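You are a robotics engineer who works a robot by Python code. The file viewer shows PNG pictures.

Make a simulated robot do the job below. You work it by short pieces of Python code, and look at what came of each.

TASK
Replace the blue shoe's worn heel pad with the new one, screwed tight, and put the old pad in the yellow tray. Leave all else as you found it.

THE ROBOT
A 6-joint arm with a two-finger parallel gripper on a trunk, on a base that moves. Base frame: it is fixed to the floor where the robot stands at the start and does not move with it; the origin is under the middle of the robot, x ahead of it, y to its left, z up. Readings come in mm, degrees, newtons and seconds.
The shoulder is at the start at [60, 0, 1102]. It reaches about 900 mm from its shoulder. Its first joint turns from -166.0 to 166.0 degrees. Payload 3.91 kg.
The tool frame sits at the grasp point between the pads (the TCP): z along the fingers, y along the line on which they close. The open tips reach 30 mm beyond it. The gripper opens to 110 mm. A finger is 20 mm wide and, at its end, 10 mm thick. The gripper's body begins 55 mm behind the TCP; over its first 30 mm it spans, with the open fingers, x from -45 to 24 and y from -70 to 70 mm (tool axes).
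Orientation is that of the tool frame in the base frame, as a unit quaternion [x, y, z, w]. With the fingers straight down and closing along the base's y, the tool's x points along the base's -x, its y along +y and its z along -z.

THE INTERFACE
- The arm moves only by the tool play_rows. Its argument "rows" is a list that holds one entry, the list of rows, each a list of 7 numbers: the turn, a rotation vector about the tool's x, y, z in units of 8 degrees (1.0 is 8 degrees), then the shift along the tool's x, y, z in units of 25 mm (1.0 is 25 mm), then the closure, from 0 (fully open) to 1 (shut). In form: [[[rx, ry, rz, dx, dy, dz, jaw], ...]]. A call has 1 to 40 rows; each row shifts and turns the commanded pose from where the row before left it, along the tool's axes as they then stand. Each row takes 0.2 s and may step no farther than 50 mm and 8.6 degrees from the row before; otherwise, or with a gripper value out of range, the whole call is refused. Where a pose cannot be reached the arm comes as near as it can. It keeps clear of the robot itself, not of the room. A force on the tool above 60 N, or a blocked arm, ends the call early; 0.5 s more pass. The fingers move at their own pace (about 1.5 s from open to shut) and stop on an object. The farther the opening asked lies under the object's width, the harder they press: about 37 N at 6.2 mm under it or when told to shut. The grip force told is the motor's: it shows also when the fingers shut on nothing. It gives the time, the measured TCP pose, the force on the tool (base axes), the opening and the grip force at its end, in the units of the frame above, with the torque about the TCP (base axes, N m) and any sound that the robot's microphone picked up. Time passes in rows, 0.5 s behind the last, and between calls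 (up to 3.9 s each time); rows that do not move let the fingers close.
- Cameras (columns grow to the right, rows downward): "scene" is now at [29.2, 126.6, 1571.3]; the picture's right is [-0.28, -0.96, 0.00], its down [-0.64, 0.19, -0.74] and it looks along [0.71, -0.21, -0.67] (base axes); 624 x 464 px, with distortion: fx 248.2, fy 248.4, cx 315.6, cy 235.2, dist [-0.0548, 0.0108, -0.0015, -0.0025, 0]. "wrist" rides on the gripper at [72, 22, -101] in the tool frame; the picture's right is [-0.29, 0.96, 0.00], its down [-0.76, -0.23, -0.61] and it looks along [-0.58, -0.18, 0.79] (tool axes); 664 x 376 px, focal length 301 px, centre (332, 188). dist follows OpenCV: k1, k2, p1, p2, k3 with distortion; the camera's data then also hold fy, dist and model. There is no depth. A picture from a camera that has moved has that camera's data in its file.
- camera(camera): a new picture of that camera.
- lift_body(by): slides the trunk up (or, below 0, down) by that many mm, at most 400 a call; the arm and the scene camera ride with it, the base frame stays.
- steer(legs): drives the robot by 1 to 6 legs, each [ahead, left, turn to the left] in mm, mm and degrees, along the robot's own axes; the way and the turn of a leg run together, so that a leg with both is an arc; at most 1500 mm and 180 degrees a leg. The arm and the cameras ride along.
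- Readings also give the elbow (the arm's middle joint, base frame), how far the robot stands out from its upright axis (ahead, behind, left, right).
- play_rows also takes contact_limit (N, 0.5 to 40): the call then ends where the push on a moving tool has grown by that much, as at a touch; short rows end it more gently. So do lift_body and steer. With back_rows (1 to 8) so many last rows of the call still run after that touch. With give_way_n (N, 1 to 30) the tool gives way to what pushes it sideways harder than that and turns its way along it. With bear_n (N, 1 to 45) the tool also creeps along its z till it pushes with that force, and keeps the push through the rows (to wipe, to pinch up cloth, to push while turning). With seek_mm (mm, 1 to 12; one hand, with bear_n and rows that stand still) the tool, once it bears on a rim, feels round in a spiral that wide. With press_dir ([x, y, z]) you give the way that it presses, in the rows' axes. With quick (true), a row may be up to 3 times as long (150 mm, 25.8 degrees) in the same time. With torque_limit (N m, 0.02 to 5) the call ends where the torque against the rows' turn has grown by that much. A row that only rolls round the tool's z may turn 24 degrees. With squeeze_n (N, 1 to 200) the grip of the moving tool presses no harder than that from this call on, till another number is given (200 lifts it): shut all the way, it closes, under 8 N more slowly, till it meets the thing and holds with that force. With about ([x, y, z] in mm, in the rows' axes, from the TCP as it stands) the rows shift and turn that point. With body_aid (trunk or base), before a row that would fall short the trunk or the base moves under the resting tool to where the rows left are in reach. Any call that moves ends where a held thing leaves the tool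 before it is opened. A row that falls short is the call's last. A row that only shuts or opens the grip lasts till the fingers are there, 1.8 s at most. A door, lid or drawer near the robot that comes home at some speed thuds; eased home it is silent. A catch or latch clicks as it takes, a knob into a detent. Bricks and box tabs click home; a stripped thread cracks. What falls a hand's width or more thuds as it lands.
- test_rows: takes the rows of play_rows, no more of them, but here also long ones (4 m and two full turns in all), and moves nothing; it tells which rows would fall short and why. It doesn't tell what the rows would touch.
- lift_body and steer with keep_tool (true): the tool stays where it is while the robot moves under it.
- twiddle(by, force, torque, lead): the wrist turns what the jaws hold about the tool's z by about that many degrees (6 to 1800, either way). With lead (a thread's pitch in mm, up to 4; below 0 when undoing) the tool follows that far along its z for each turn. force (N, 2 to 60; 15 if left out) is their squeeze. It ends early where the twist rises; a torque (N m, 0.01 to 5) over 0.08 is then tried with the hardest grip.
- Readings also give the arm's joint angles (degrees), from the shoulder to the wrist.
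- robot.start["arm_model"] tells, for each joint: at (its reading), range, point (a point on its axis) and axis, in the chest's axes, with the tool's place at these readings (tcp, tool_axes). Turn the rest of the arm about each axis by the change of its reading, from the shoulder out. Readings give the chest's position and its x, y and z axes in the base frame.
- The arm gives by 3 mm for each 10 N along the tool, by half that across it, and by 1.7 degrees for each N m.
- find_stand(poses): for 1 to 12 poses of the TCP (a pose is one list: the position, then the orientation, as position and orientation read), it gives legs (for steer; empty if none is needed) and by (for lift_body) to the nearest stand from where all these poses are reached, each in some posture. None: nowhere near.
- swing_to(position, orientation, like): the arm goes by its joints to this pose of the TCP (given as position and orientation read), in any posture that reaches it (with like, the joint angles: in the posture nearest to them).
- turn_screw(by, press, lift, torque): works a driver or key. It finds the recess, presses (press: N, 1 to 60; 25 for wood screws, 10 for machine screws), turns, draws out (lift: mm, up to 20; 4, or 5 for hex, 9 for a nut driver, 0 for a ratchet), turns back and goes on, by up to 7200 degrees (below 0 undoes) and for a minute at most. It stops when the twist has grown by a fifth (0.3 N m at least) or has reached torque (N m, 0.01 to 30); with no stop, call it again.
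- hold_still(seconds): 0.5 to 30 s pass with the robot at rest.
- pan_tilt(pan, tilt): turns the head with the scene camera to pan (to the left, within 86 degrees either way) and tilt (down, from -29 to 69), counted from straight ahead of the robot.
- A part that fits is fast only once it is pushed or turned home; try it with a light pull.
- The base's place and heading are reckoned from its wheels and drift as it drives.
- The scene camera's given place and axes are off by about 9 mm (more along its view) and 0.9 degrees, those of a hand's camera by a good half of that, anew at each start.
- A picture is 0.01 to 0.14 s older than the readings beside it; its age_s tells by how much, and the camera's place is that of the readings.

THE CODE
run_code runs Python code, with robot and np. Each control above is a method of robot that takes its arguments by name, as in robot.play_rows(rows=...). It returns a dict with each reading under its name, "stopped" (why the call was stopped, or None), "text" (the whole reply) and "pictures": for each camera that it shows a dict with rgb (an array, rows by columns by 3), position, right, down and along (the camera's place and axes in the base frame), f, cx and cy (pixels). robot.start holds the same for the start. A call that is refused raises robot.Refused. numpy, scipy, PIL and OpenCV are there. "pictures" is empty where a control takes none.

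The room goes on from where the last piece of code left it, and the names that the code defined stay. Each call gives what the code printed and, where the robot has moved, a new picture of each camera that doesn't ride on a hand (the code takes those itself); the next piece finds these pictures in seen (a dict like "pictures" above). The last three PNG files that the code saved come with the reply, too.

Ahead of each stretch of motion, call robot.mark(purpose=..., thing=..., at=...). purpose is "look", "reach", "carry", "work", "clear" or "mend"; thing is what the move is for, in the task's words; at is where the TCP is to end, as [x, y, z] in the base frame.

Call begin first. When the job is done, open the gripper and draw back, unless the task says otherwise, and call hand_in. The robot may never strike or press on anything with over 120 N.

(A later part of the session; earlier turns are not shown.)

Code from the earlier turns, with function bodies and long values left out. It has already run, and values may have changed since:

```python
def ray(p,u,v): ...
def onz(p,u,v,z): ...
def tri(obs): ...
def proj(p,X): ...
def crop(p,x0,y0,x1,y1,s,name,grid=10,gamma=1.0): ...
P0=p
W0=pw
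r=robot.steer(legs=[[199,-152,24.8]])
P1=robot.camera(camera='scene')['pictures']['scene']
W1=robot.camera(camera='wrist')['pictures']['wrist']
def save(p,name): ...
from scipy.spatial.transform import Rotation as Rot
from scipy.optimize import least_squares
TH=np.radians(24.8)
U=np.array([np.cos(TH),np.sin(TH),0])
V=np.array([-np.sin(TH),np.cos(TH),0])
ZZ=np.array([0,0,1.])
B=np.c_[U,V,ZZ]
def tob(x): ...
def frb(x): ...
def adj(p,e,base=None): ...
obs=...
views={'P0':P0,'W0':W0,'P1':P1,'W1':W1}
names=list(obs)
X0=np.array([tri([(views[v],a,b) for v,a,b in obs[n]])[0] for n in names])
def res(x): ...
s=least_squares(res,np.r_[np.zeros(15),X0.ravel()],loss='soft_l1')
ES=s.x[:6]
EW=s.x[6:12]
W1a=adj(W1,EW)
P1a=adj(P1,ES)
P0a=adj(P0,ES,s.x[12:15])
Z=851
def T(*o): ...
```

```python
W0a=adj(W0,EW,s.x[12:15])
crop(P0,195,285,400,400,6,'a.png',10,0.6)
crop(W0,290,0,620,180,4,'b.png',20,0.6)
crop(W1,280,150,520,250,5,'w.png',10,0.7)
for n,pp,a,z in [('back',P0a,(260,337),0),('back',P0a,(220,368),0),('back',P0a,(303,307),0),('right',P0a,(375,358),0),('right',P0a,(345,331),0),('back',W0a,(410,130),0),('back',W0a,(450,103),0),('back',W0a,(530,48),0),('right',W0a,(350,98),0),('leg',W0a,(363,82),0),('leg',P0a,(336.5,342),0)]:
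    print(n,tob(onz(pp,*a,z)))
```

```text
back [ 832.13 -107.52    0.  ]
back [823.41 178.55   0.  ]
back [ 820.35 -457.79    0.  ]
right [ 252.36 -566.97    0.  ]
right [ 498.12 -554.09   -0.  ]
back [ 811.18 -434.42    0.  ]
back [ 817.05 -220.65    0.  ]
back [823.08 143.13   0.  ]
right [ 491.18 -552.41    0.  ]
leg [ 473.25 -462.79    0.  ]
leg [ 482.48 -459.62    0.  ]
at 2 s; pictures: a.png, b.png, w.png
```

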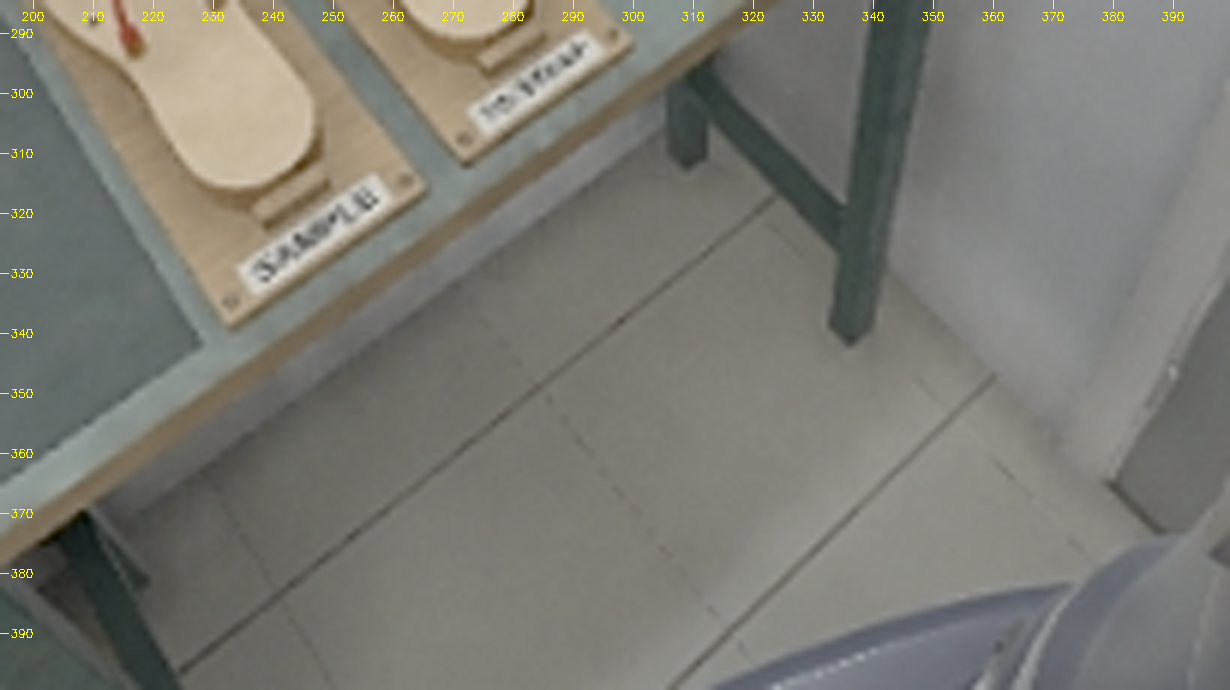

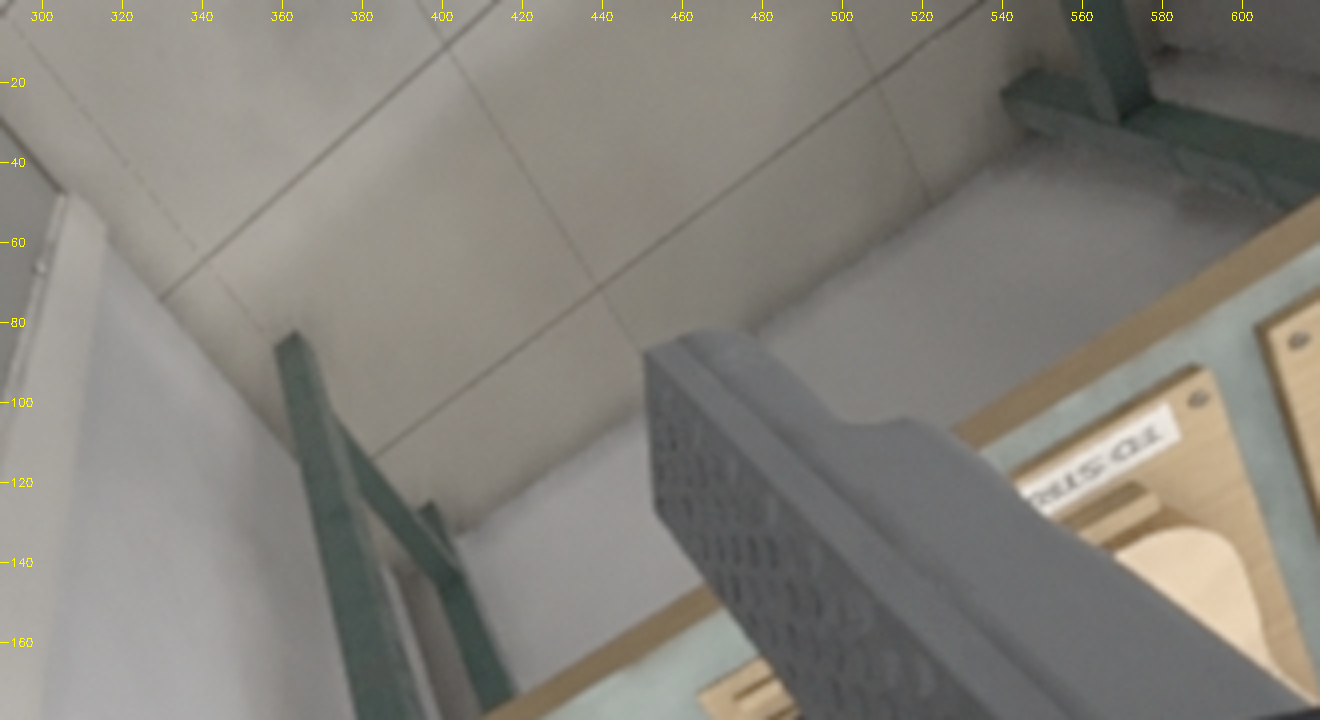

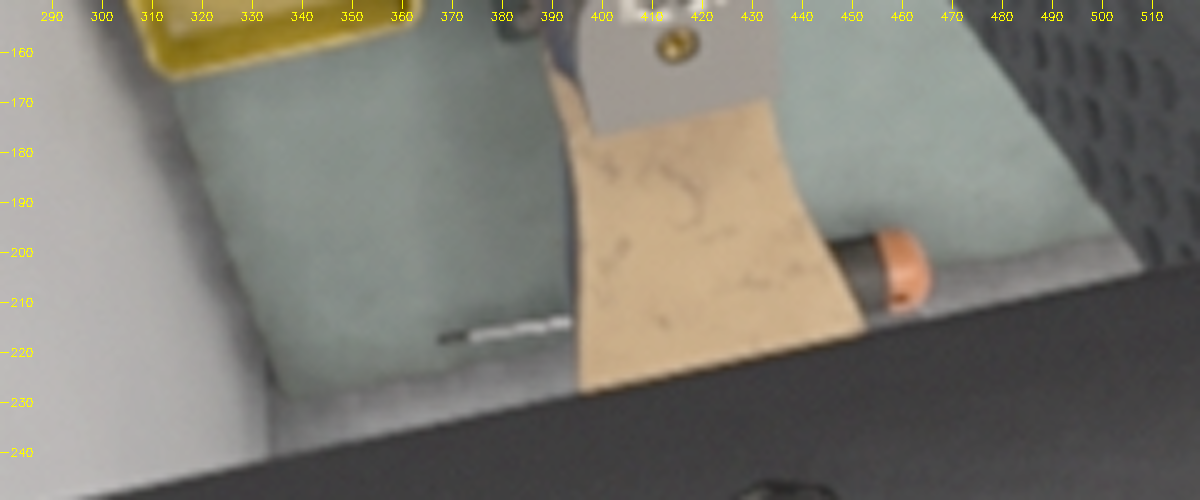

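```python
AM=robot.start['arm_model']
Q0=np.array(AM['at']);RNG=np.array(AM['range']);PT=np.array(AM['point']);AX=np.array(AM['axis'])
last=r
def fk(q,st=None,full=False):
    st=st or last
    R=np.eye(3);t=np.zeros(3);pts=[]
    for i in range(7):
        pts.append(R@PT[i]+t)
        if i==2: continue
        Ri=Rot.from_rotvec(AX[i]/np.linalg.norm(AX[i])*np.radians(q[i]-Q0[i])).as_matrix()
        t=R@(PT[i]-Ri@PT[i])+t;R=R@Ri
    C=np.array(st['chest axes']).T;c=np.array(st['chest position'])
    pos=C@(R@np.array(AM['tcp'])+t)+c;Rt=C@R@np.array(AM['tool_axes']).T
    if full: return B.T@pos,B.T@Rt,np.array([B.T@(C@x+c) for x in pts])
    return B.T@pos,B.T@Rt
IDX=[0,1,3,4,5,6]
def ik(pb,Rb,q0,st=None):
    def f(x):
        q=np.zeros(7);q[IDX]=x;p_,R_=fk(q,st)
        return np.r_[p_-pb,200*Rot.from_matrix(Rb.T@R_).as_rotvec()]
    x0=np.clip(np.array(q0,float)[IDX],RNG[IDX,0]+.1,RNG[IDX,1]-.1)
    s_=least_squares(f,x0,bounds=(RNG[IDX,0],RNG[IDX,1]))
    q=np.zeros(7);q[IDX]=s_.x;return q,np.linalg.norm(s_.fun)
def pose(st=None):
    st=st or last
    return tob(st['position']),B.T@Rot.from_quat(st['orientation']).as_matrix()
def rot(ax,deg): 
    a={'u':[1,0,0],'v':[0,1,0],'z':[0,0,1]}[ax] if isinstance(ax,str) else np.array(ax)/np.linalg.norm(ax)
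    return Rot.from_rotvec(np.array(a)*np.radians(deg)).as_matrix()
RD=np.diag([-1.,1,-1])   # down, camera toward the robot (bench frame)
def down(yaw): return rot('z',yaw)@RD
def interp(way,step=40,ang=8):
    out=[]
    for (p0,R0),(p1,R1) in zip(way[:-1],way[1:]):
        rv=Rot.from_matrix(R0.T@R1).as_rotvec()
        n=max(1,int(np.ceil(max(np.linalg.norm(np.array(p1)-p0)/step,np.degrees(np.linalg.norm(rv))/ang))))
        for k in range(1,n+1):
            out.append((np.array(p0)+(np.array(p1)-p0)*k/n,R0@Rot.from_rotvec(rv*k/n).as_matrix()))
    return out
def chk(path,q=None,every=3,st=None):
    q=np.array(last['joint angles']) if q is None else q
    for i,(p_,R_) in enumerate(path):
        q,e=ik(np.array(p_,float),R_,q,st)
        if i%every==0 or e>1 or i==len(path)-1:
            pts=fk(q,st,True)[2];print(i,np.round(p_),q.round(),'err %.1f'%e,'elb',pts[3].round(),'wr',pts[5].round())
    return q
print(fk(last['joint angles']),pose())
Rh=rot('v',-33)@rot('u',-20)@down(-90);print(Rh)
q=chk(interp([pose(),([720,-250,1010],Rh),([775,-275,900],Rh)]))
for yaw in (0,20,-20):
  for camup in (1,):
    print('yaw',yaw)
    Rp=rot('z',yaw+90)@rot('u',-30)@down(-90)
    Re=rot('z',yaw+90)@rot('u',-90)@down(-90)
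    chk(interp([([740,-280,886],rot('u',-30)@down(-90)),([700,-100,1050],down(-90)),([490,170,886],Rp),([465,170,868],Re)]),q,4)
```

```text
(array([ 392.65, -431.63, 1250.1 ]), array([[-1.  , -0.01,  0.  ],
       [-0.01,  1.  , -0.  ],
       [-0.  , -0.  , -1.  ]])) (array([ 392.76, -430.  , 1250.3 ]), array([[-1.  , -0.01,  0.  ],
       [-0.01,  1.  , -0.  ],
       [-0.  , -0.  , -1.  ]]))
[[ 0.19  0.84  0.51]
 [ 0.94  0.   -0.34]
 [-0.29  0.54 -0.79]]
0 [ 418. -416. 1232.] [ 51.  -2.   0.  92.   3.  88. -44.] err 0.0 elb [ 193. -159. 1466.] wr [ 406. -418. 1436.]
3 [ 493. -375. 1176.] [ 40.  -0.   0. 101.   9.  69. -13.] err 0.0 elb [ 195. -170. 1467.] wr [ 447. -375. 1376.]
6 [ 569. -333. 1121.] [ 26.   5.   0. 107.   8.  46.  20.] err 0.0 elb [ 223. -192. 1468.] wr [ 493. -319. 1311.]
9 [ 644. -292. 1065.] [ 11.  17.   0. 108. -14.  25.  73.] err 0.0 elb [ 295. -204. 1460.] wr [ 547. -252. 1242.]
12 [ 720. -250. 1010.] [ -1.  33.   0. 100. -57.  25. 146.] err 0.0 elb [ 392. -185. 1424.] wr [ 615. -180. 1172.]
15 [ 761. -269.  928.] [  2.  48.   0.  93. -74.  20. 162.] err 0.0 elb [ 468. -195. 1369.] wr [ 656. -199. 1089.]
16 [ 775. -275.  900.] [  3.  53.   0.  90. -79.  19. 167.] err 0.0 elb [ 490. -199. 1347.] wr [ 670. -205. 1062.]
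yaw 0
0 [ 734. -254.  909.] [ -2.  55.   0.  76. -32.  55. 113.] err 0.0 elb [ 499. -176. 1336.] wr [ 734. -165. 1094.]
4 [ 711. -151. 1003.] [ -7.  42.   0.  78. -10.  62. 102.] err 0.0 elb [ 435. -159. 1395.] wr [ 711. -121. 1206.]
8 [ 665.  -55. 1023.] [-18.  34.   0.  86.  -5.  57.  97.] err 0.0 elb [ 388. -132. 1421.] wr [ 649.  -43. 1227.]
12 [595.  35. 968.] [-37.  35.   0.  99. -22.  40.  99.] err 0.0 elb [ 365.  -78. 1418.] wr [ 542.   57. 1165.]
16 [525. 125. 913.] [-56.  43.   0. 102. -47.  32. 112.] err 0.0 elb [ 343.   -2. 1391.] wr [ 437.  137. 1098.]
20 [484. 170. 882.] [-71.  53.   0. 103. -83.  42. 146.] err 0.0 elb [ 305.   69. 1346.] wr [ 339.  170. 1027.]
24 [471. 170. 872.] [-81.  69.   0. 100. -96.  74. 169.] err 0.0 elb [ 268.  136. 1261.] wr [273. 170. 926.]
26 [465. 170. 868.] [-83.  78.   0.  94. -96.  89. 172.] err 2.6 elb [ 258.  159. 1206.] wr [260. 172. 869.]
yaw 20
0 [ 734. -254.  909.] [ -2.  55.   0.  76. -32.  55. 113.] err 0.0 elb [ 499. -176. 1336.] wr [ 734. -165. 1094.]
4 [ 711. -151. 1003.] [ -7.  42.   0.  78. -10.  62. 102.] err 0.0 elb [ 435. -159. 1395.] wr [ 711. -121. 1206.]
8 [ 672.  -64. 1028.] [-16.  34.   0.  85.  -4.  58.  95.] err 0.0 elb [ 390. -137. 1421.] wr [ 657.  -56. 1232.]
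12 [616.   8. 984.] [-30.  33.   0.  98. -15.  40.  88.] err 0.0 elb [ 366. -101. 1425.] wr [ 569.   19. 1184.]
16 [560.  80. 941.] [-45.  37.   0. 105. -35.  27.  93.] err 0.0 elb [ 354.  -53. 1413.] wr [ 484.   78. 1131.]
20 [504. 152. 897.] [-58.  44.   0. 107. -70.  20. 112.] err 0.0 elb [ 339.    8. 1385.] wr [ 410.  125. 1077.]
24 [481. 170. 879.] [ -70.   55.    0.  113. -121.   45.  166.] err 0.0 elb [ 313.   73. 1339.] wr [ 328.  114. 1004.]
26 [474. 170. 875.] [ -75.   63.    0.  111. -120.   64.  172.] err 10.1 elb [ 295.  111. 1296.] wr [296. 115. 958.]
27 [471. 170. 872.] [ -77.   67.    0.  109. -118.   72.  172.] err 18.9 elb [ 286.  127. 1272.] wr [284. 120. 934.]
28 [468. 170. 870.] [ -79.   72.    0.  106. -116.   80.  172.] err 26.8 elb [ 279.  142. 1245.] wr [276. 124. 908.]
29 [465. 170. 868.] [ -80.   77.    0.  103. -115.   88.  172.] err 33.3 elb [ 274.  153. 1215.] wr [270. 127. 879.]
yaw -20
0 [ 734. -254.  909.] [ -2.  55.   0.  76. -32.  55. 113.] err 0.0 elb [ 499. -176. 1336.] wr [ 734. -165. 1094.]
4 [ 711. -151. 1003.] [ -7.  42.   0.  78. -10.  62. 102.] err 0.0 elb [ 435. -159. 1395.] wr [ 711. -121. 1206.]
8 [ 658.  -46. 1017.] [-20.  34.   0.  87.  -7.  57. 101.] err 0.0 elb [ 388. -125. 1420.] wr [ 643.  -29. 1221.]
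12 [574.  62. 952.] [-43.  39.   0.  97. -27.  44. 112.] err 0.0 elb [ 365.  -49. 1406.] wr [ 520.   99. 1146.]
16 [490. 170. 886.] [-65.  51.   0.  94. -47.  43. 123.] err 0.0 elb [ 325.   51. 1356.] wr [ 394.  205. 1064.]
20 [478. 170. 877.] [-77.  63.   0.  91. -69.  66. 152.] err 0.0 elb [ 285.  114. 1295.] wr [311. 231. 980.]
24 [465. 170. 868.] [-82.  80.   0.  81. -78.  94. 162.] err 0.0 elb [ 262.  161. 1196.] wr [272. 240. 868.]
at 2 s; pictures: none, as the robot has not moved
```

```python
for dz in (-120,-200):
    st=dict(last);st['chest position']=list(np.array(last['chest position'])+[0,0,dz])
    print('dz',dz)
    p_,R_=pose()
    q=chk(interp([(p_+[0,0,dz],R_),([720,-250,1010],Rh),([775,-275,900],Rh)]),None,5,st)
    for yaw in (0,-15):
        Rp=rot('z',yaw+90)@rot('u',-30)@down(-90)
        Re=rot('z',yaw+90)@rot('u',-90)@down(-90)
        q2=chk(interp([([740,-280,886],rot('u',-30)@down(-90)),([700,-100,1050],down(-90)),([490,170,886],Rp),([465,170,868],Re)]),q,8,st)
    chk(interp([([465,170,868],Re),([480,100,1000],Re),([544,-367,1200],down(0))]),q2,4,st)
    chk([([544,-367,1200],down(-90)),([544,-254,885],down(-90)),([544,-367,1045],down(0)),([545,-480,890],down(-90))],None,1,st)
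```

```text
dz -120
0 [ 418. -416. 1121.] [ 51.  -2.   0.  90.   3.  90. -44.] err 0.0 elb [ 192. -158. 1346.] wr [ 406. -418. 1326.]
5 [ 544. -347. 1075.] [31.  0.  0. 98.  8. 64. 10.] err 0.0 elb [ 192. -175. 1347.] wr [ 477. -339. 1268.]
10 [ 670. -278. 1029.] [  7.  12.   0.  98. -17.  39.  84.] err 0.0 elb [ 266. -195. 1345.] wr [ 568. -229. 1200.]
15 [ 761. -269.  928.] [  2.  34.   0.  91. -43.  29. 128.] err 0.0 elb [ 395. -193. 1303.] wr [ 656. -199. 1089.]
16 [ 775. -275.  900.] [  3.  38.   0.  89. -46.  27. 131.] err 0.0 elb [ 420. -196. 1288.] wr [ 670. -205. 1062.]
0 [ 734. -254.  909.] [ -2.  43.   0.  73. -28.  68. 104.] err 0.0 elb [ 446. -179. 1269.] wr [ 734. -165. 1094.]
8 [ 665.  -55. 1023.] [-18.  26.   0.  76.  -5.  75.  95.] err 0.0 elb [ 343. -147. 1324.] wr [ 649.  -43. 1227.]
16 [525. 125. 913.] [-56.  27.   0.  99. -33.  47.  93.] err 0.0 elb [ 296.  -74. 1321.] wr [ 437.  137. 1098.]
24 [471. 170. 872.] [-81.  49.   0. 107. -92.  73. 155.] err 0.0 elb [ 257.   62. 1245.] wr [273. 170. 926.]
26 [465. 170. 868.] [-83.  59.   0. 105. -96.  88. 163.] err 0.0 elb [ 252.  103. 1199.] wr [260. 170. 868.]
0 [ 734. -254.  909.] [ -2.  43.   0.  73. -28.  68. 104.] err 0.0 elb [ 446. -179. 1269.] wr [ 734. -165. 1094.]
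8 [ 658.  -46. 1017.] [-20.  26.   0.  77.  -6.  75.  97.] err 0.0 elb [ 341. -143. 1324.] wr [ 642.  -30. 1221.]
16 [490. 170. 886.] [-65.  35.   0.  95. -39.  52. 105.] err 0.0 elb [ 293.  -23. 1300.] wr [ 391.  197. 1064.]
24 [465. 170. 868.] [-83.  61.   0.  95. -82.  93. 156.] err 0.0 elb [ 254.  112. 1186.] wr [267. 223. 868.]
0 [469. 152. 901.] [-82.  55.   0. 100. -83.  93. 155.] err 0.0 elb [ 255.   88. 1217.] wr [271. 206. 901.]
4 [ 485.   64. 1015.] [-77.  25.   0. 117. -85.  85. 141.] err 0.0 elb [ 247.  -63. 1324.] wr [ 288.  114. 1040.]
8 [ 505.  -80. 1077.] [-49. -15.   0. 123. -60.  56.  86.] err 0.0 elb [ 140. -283. 1327.] wr [ 339.  -46. 1193.]
12 [ 524. -223. 1138.] [  5. -15.   0. 101.  -2.  66.  -1.] err 0.0 elb [  94. -179. 1326.] wr [ 430. -208. 1320.]
16 [ 544. -367. 1200.] [ 29.  11.   0.  64.   0. 105. -29.] err 0.0 elb [ 252. -208. 1346.] wr [ 544. -367. 1405.]
0 [ 544 -367 1200] [ 29.  11.   0.  64.   0. 105.  61.] err 0.0 elb [ 252. -208. 1346.] wr [ 544. -367. 1405.]
1 [ 544 -254  885] [ 12.  21.   0. 111.   0.  49.  79.] err 0.0 elb [ 316. -209. 1334.] wr [ 544. -254. 1090.]
2 [ 544 -367 1045] [ 29.  12.   0.  89.   0.  79. -29.] err 0.0 elb [ 260. -212. 1345.] wr [ 544. -367. 1250.]
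3 [ 545 -480  890] [42. 33.  0. 90. -0. 57. 48.] err 0.0 elb [ 348. -304. 1305.] wr [ 545. -480. 1095.]
dz -200
0 [ 418. -416. 1047.] [ 51.  -2.   0.  89.   3.  91. -44.] err 0.0 elb [ 192. -158. 1266.] wr [ 406. -418. 1252.]
5 [ 544. -347. 1032.] [31. -1.  0. 93.  8. 70. 11.] err 0.0 elb [ 187. -171. 1266.] wr [ 477. -339. 1225.]
10 [ 670. -278. 1016.] [  7.   9.   0.  90. -14.  50.  80.] err 0.0 elb [ 243. -192. 1267.] wr [ 568. -229. 1188.]
15 [ 761. -269.  928.] [  2.  27.   0.  85. -32.  39. 114.] err 0.0 elb [ 355. -192. 1242.] wr [ 656. -199. 1089.]
16 [ 775. -275.  900.] [  3.  31.   0.  84. -33.  36. 116.] err 0.0 elb [ 379. -195. 1231.] wr [ 670. -205. 1062.]
0 [ 734. -254.  909.] [ -2.  38.   0.  67. -26.  78.  99.] err 0.0 elb [ 417. -180. 1209.] wr [ 734. -165. 1094.]
8 [ 665.  -55. 1023.] [-18.  24.   0.  65.  -5.  88.  94.] err 0.0 elb [ 331. -151. 1248.] wr [ 649.  -43. 1227.]
16 [525. 125. 913.] [-56.  20.   0.  93. -27.  58.  85.] err 0.0 elb [ 271. -111. 1256.] wr [ 437.  137. 1098.]
24 [471. 170. 872.] [-81.  36.   0. 108. -88.  73. 142.] err 0.0 elb [ 247.   -2. 1215.] wr [273. 170. 926.]
26 [465. 170. 868.] [-83.  45.   0. 108. -96.  87. 153.] err 0.0 elb [ 246.   45. 1181.] wr [260. 170. 868.]
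0 [ 734. -254.  909.] [ -2.  38.   0.  67. -26.  78.  99.] err 0.0 elb [ 417. -180. 1209.] wr [ 734. -165. 1094.]
8 [ 658.  -46. 1017.] [-20.  23.   0.  66.  -6.  88.  96.] err 0.0 elb [ 327. -148. 1249.] wr [ 642.  -30. 1221.]
16 [490. 170. 886.] [-65.  27.   0.  90. -34.  63.  97.] err 0.0 elb [ 274.  -65. 1242.] wr [ 391.  197. 1064.]
24 [465. 170. 868.] [-83.  49.   0.  97. -83.  95. 147.] err 0.0 elb [ 248.   63. 1165.] wr [267. 223. 868.]
0 [469. 152. 901.] [-82.  43.   0. 101. -84.  94. 144.] err 0.0 elb [ 248.   34. 1190.] wr [271. 206. 901.]
4 [ 485.   64. 1015.] [-77.  14.   0. 112. -84.  87. 125.] err 0.0 elb [ 231. -133. 1263.] wr [ 288.  114. 1040.]
8 [ 505.  -80. 1077.] [-49. -19.   0. 111. -53.  65.  71.] err 0.0 elb [ 124. -302. 1237.] wr [ 339.  -46. 1193.]
12 [ 524. -223. 1138.] [  5. -14.   0.  87.  -2.  80.  -1.] err 0.0 elb [ 102. -179. 1249.] wr [ 430. -208. 1320.]
16 [ 544. -367. 1200.] [ 29.  12.   0.  49.   0. 115. -29.] err 13.4 elb [ 261. -213. 1265.] wr [ 533. -361. 1398.]
0 [ 544 -367 1200] [ 29.  12.   0.  49.   0. 115.  61.] err 13.4 elb [ 261. -213. 1265.] wr [ 533. -361. 1398.]
1 [ 544 -254  885] [ 12.  12.   0. 105.   0.  64.  79.] err 0.0 elb [ 261. -198. 1266.] wr [ 544. -254. 1090.]
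2 [ 544 -367 1045] [ 29.  10.   0.  78.   0.  92. -29.] err 0.0 elb [ 248. -206. 1267.] wr [ 544. -367. 1250.]
3 [ 545 -480  890] [42. 26.  0. 85. -0. 69. 48.] err 0.0 elb [ 318. -279. 1243.] wr [ 545. -480. 1095.]
at 2 s; pictures: none, as the robot has not moved
```

```python
from scipy.ndimage import gaussian_filter1d
def smooth(way,step=30,ang=7,rnd=0.6,ease=True):
    """flowing path through the way points; returns poses, one for each row"""
    P=[];Q=[]
    fine=[way[0]]+interp(way,step/20,ang/20)
    P=np.array([f[0] for f in fine],float);Q=Rot.from_matrix(np.array([f[1] for f in fine])).as_quat()
    for i in range(1,len(Q)):
        if Q[i]@Q[i-1]<0:Q[i]*=-1
    A=np.c_[P,Q];n=len(A)
    if len(way)>2 and rnd>0:
        m=n-1;E=np.r_[2*A[0]-A[m:0:-1],A,2*A[-1]-A[-2::-1]]
        A=gaussian_filter1d(E,20*rnd,axis=0,mode='nearest')[m:m+n]
    L=(n-1)/20
    if ease and L>1.0:
        k=int(np.ceil(L+1));w=np.ones(k);w[0]=w[-1]=.5
    else:
        k=max(1,int(np.ceil(L)));w=np.ones(k)
    t=np.cumsum(w)/w.sum()*(n-1)
    out=[]
    for ti in t:
        a=np.array([np.interp(ti,np.arange(n),A[:,j]) for j in range(7)])
        out.append((a[:3],Rot.from_quat(a[3:]).as_matrix()))
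    return out
JAW=0.0
def mkrows(path,start,jaw):
    p_,R_=start;rows=[]
    js=np.full(len(path),jaw) if np.isscalar(jaw) else jaw
    for (p1,R1),j in zip(path,js):
        rows.append([*map(float,np.degrees(Rot.from_matrix(R_.T@R1).as_rotvec())/8),*map(float,R_.T@(p1-p_)/25),float(j)])
        p_,R_=p1,R1
    return rows
def show(r):
    p_,R_=pose(r)
    print('t',r['time'],'p',p_,'z',np.round(R_[:,2]*57.3,1),'yaw %.1f'%np.degrees(np.arctan2(-R_[0,1],R_[1,1])),'F',tob(r['ft_force']),'T',tob(r['wrist_torque']),'w',r['gripper_width'],'g',r['gripper_force'],'q',r['joint angles'],'stop',r['stopped'])
    known=set(robot.start)
    ex={k:v for k,v in r.items() if k not in known}
    if ex:print(ex)
CMD=None
def go(way,w=None,step=30,ang=7,rnd=.6,test=False,start=None,tail=0,ease=True,**kw):
    global last,JAW,CMD
    st=start or pose()
    way=[st]+[(np.array(a,float),b) for a,b in way]
    path=smooth(way,step,ang,rnd,ease);path+= [path[-1]]*tail
    j=JAW if w is None else 1-w/110
    rows=mkrows(path,st,j)
    if test:
        print(len(rows),robot.test_rows(rows=[rows])['text']);return path
    last=robot.play_rows(rows=[rows],**kw);JAW=j;CMD=path[-1];show(last)
    p_,R_=pose();print('  err',p_-CMD[0],np.degrees(Rot.from_matrix(R_@CMD[1].T).as_rotvec()))
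    return last
PICS={}
def snap(name,cam='wrist'):
    pp=robot.camera(camera=cam)['pictures'][cam];pp=dict(pp);pp['st']=last;PICS[name]=pp;save(pp,name+'.png');return pp
robot.mark(purpose='reach',thing='screwdriver',at=frb([750,-293,885]).tolist())
last=robot.lift_body(by=-120);show(last)
W2=snap('W2');P2=snap('P2','scene')
Ra=rot('u',-5)@down(-35)
go([([530,-280,1090],Ra)],test=True)
go([([530,-280,1090],Ra)])
W3=snap('W3')
```

```text
t 3.9 p [ 394.17 -430.98 1130.7 ] z [  0.1  -0.1 -57.3] yaw 0.5 F [-0.89 -0.25 -0.2 ] T [0.01 0.02 0.04] w 110.3 g 0.1 q [54.8, -1.4, 0.0, 88.1, 0.0, 93.3, -54.8] stop None
8 every row is in reach
t 6.0 p [ 530.11 -281.52 1089.6 ] z [ -0.3  -4.9 -57.1] yaw -34.9 F [-0.17 -0.36 -0.1 ] T [ 0.02 -0.01  0.  ] w 110.3 g 0.0 q [14.0, 2.7, 0.0, 91.3, -4.8, 85.1, 21.8] stop None
{"joints allow a turn about the tool's z of": [150.0, -190.0]}
  err [ 0.11 -1.52 -0.4 ] [0.14 0.29 0.19]
at 6 s; pictures: scene, W2.png, P2.png, W3.png
```

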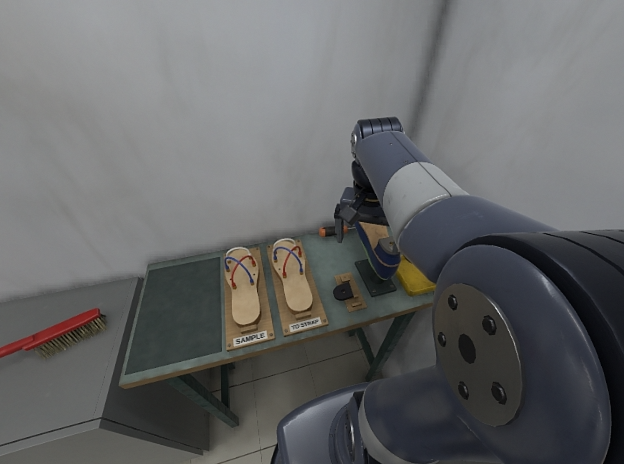

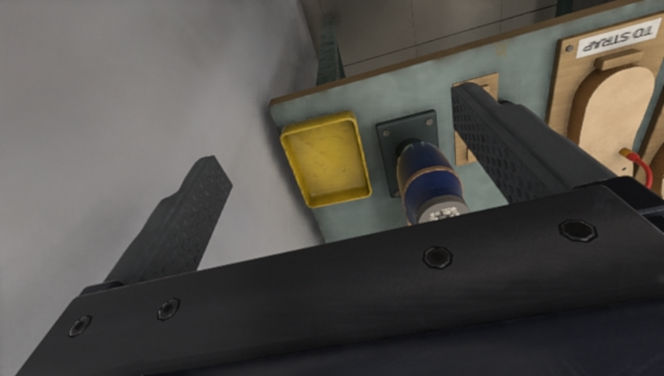

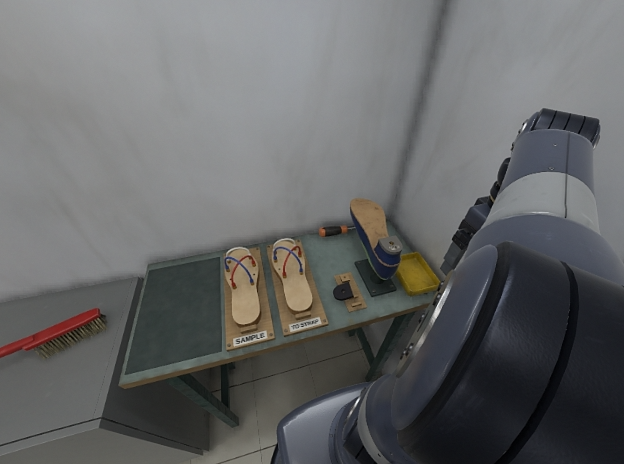

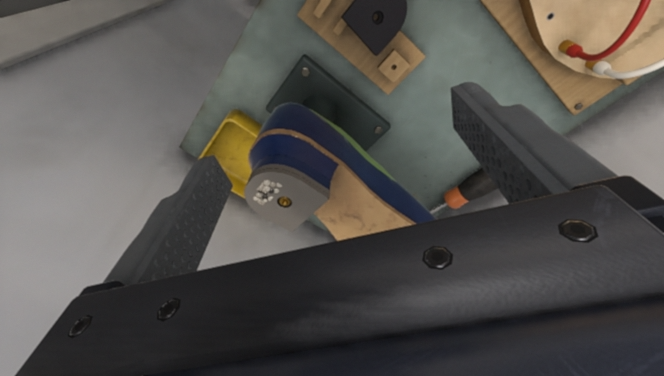

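```python
crop(W3,235,140,345,240,10,'a.png',10,0.8)
crop(W3,260,0,435,150,7,'b.png',10,0.7)
crop(P2,300,190,445,320,8,'c.png',10,0.8)
```

```text
at 6 s; pictures: a.png, b.png, c.png
```

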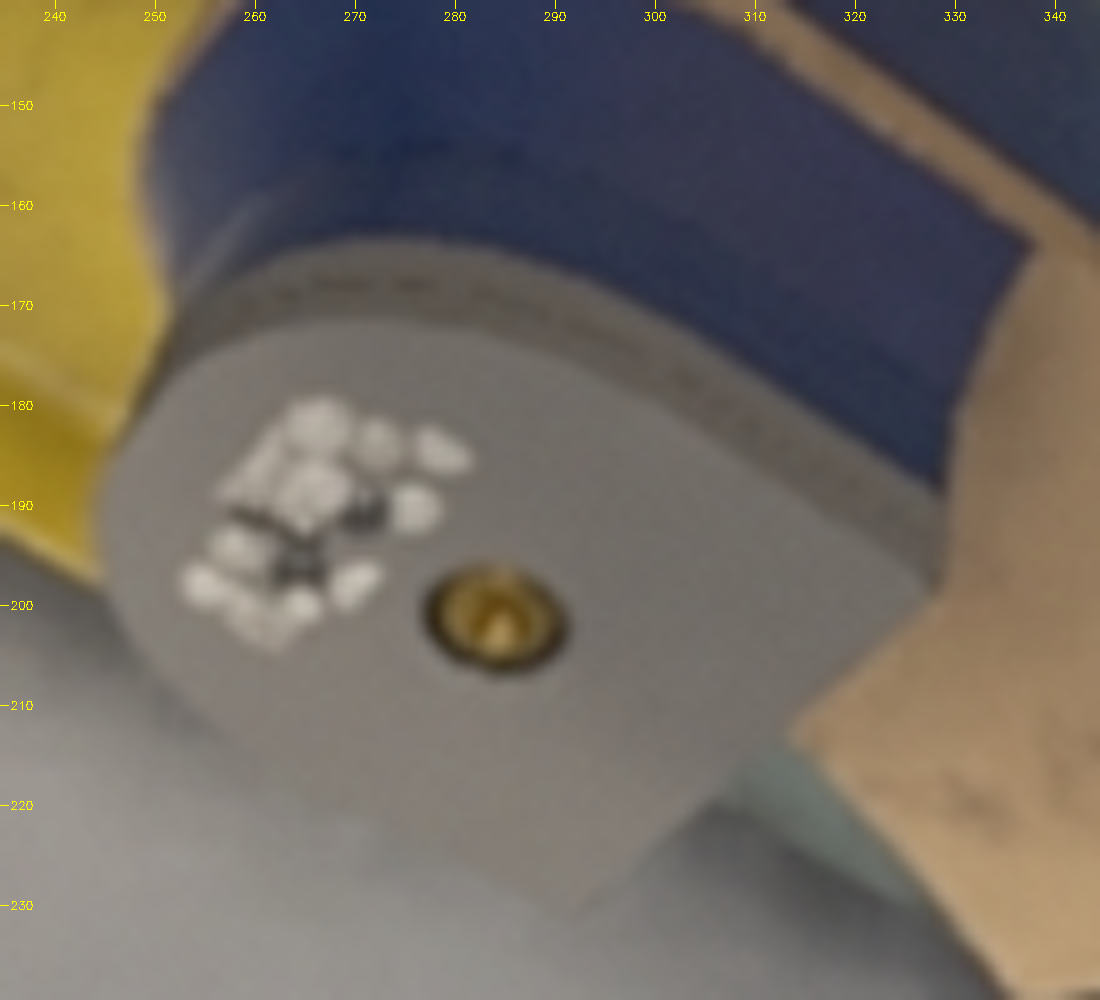

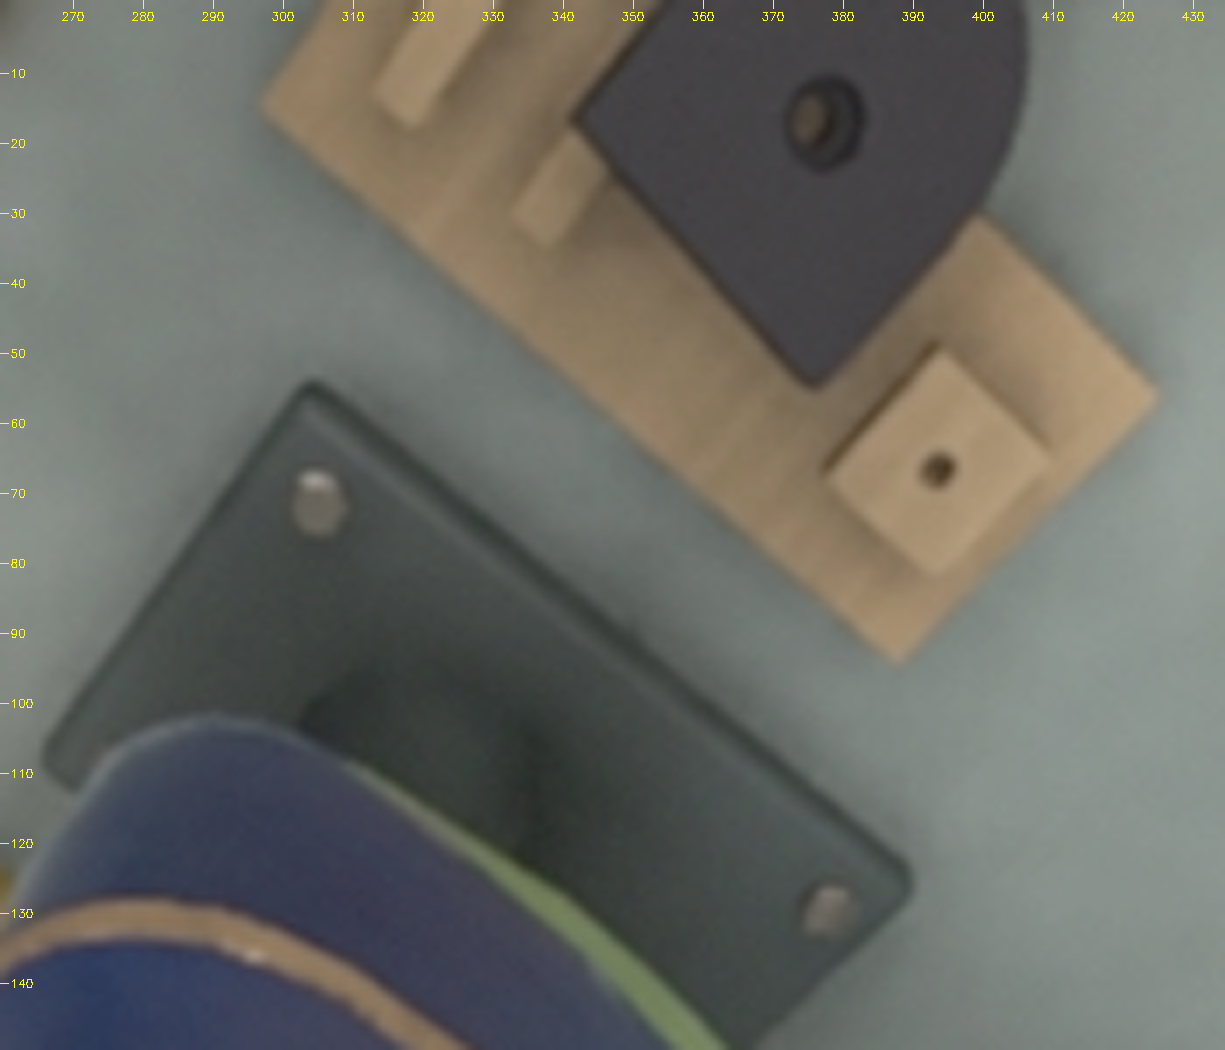

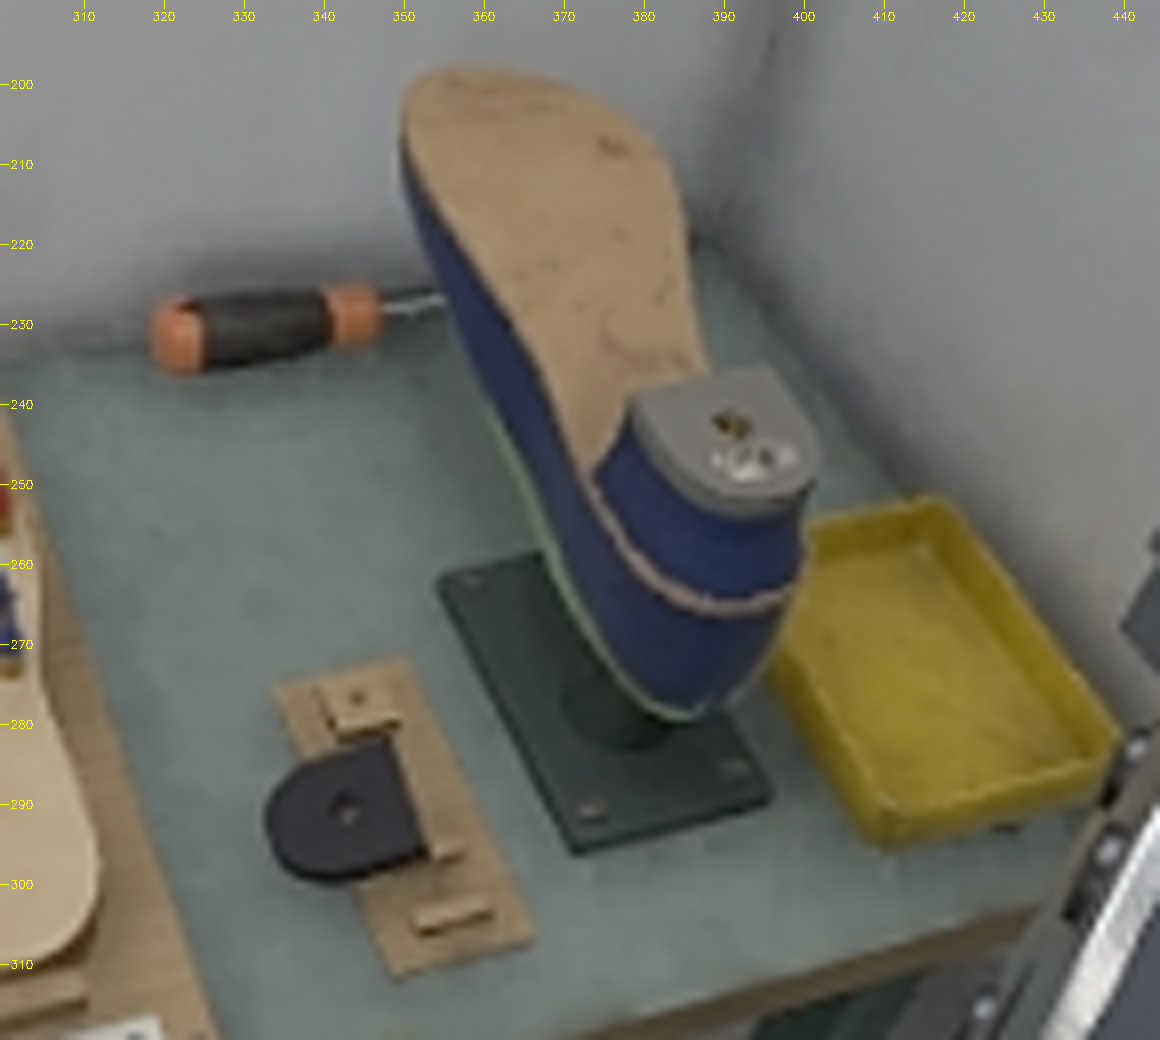

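```python
Rh=rot('v',-8)@rot('u',-20)@down(-90)
go([([640,-245,1055],rot('v',-4)@rot('u',-13)@down(-72)),([728,-262,965],Rh)],start=CMD)
W4=snap('W4')
crop(W4,300,20,560,240,4,'a.png',20,0.7)
```

```text
t 9.3 p [ 728.49 -262.47  961.4 ] z [  7.5 -19.6 -53.3] yaw -89.8 F [-0.15  0.62  0.4 ] T [-0.04 -0.01  0.03] w 110.3 g 0.1 q [0.9, 34.0, 0.0, 77.0, -22.5, 62.8, 100.0] stop None
{"joints allow a turn about the tool's z of": [70.0, -270.0]}
  err [ 0.49 -0.47 -3.6 ] [-0.05  0.08  0.18]
at 9 s; pictures: scene, W4.png, a.png
```

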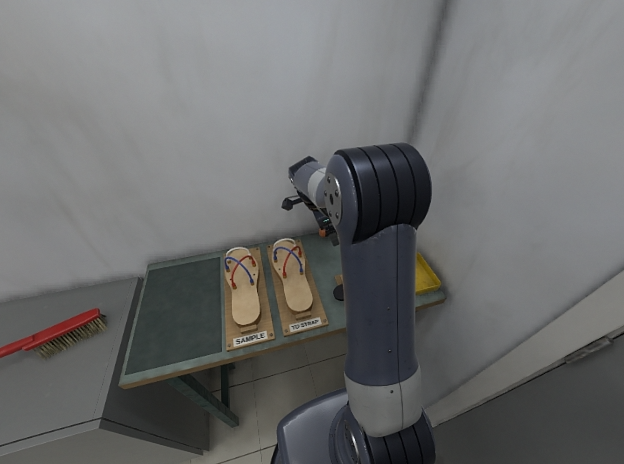

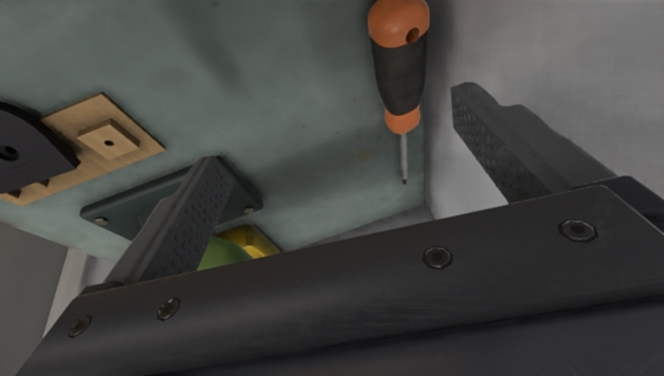

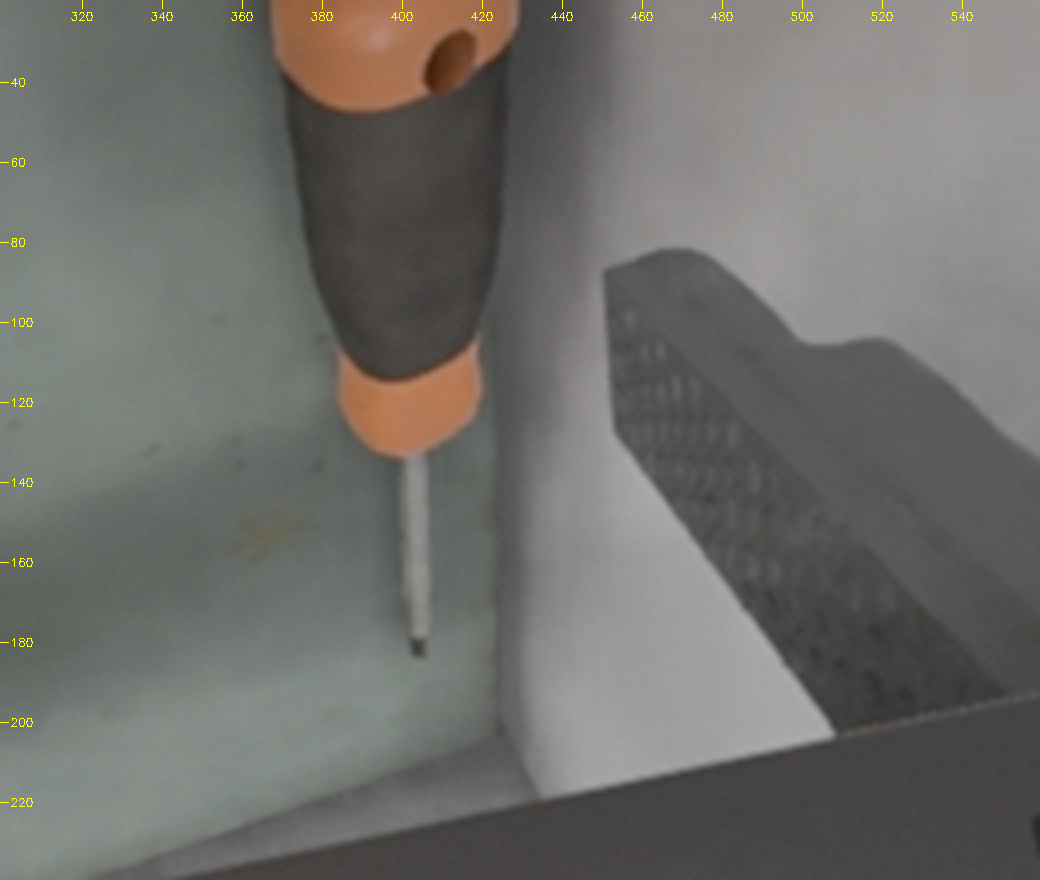

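```python
crop(W4,0,80,280,240,5,'a.png',10,0.7)
crop(W4,340,0,520,230,5,'b.png',10,0.7)
crop(W2,260,30,600,240,4,'c.png',10,0.7)
```

```text
at 9 s; pictures: a.png, b.png, c.png
```

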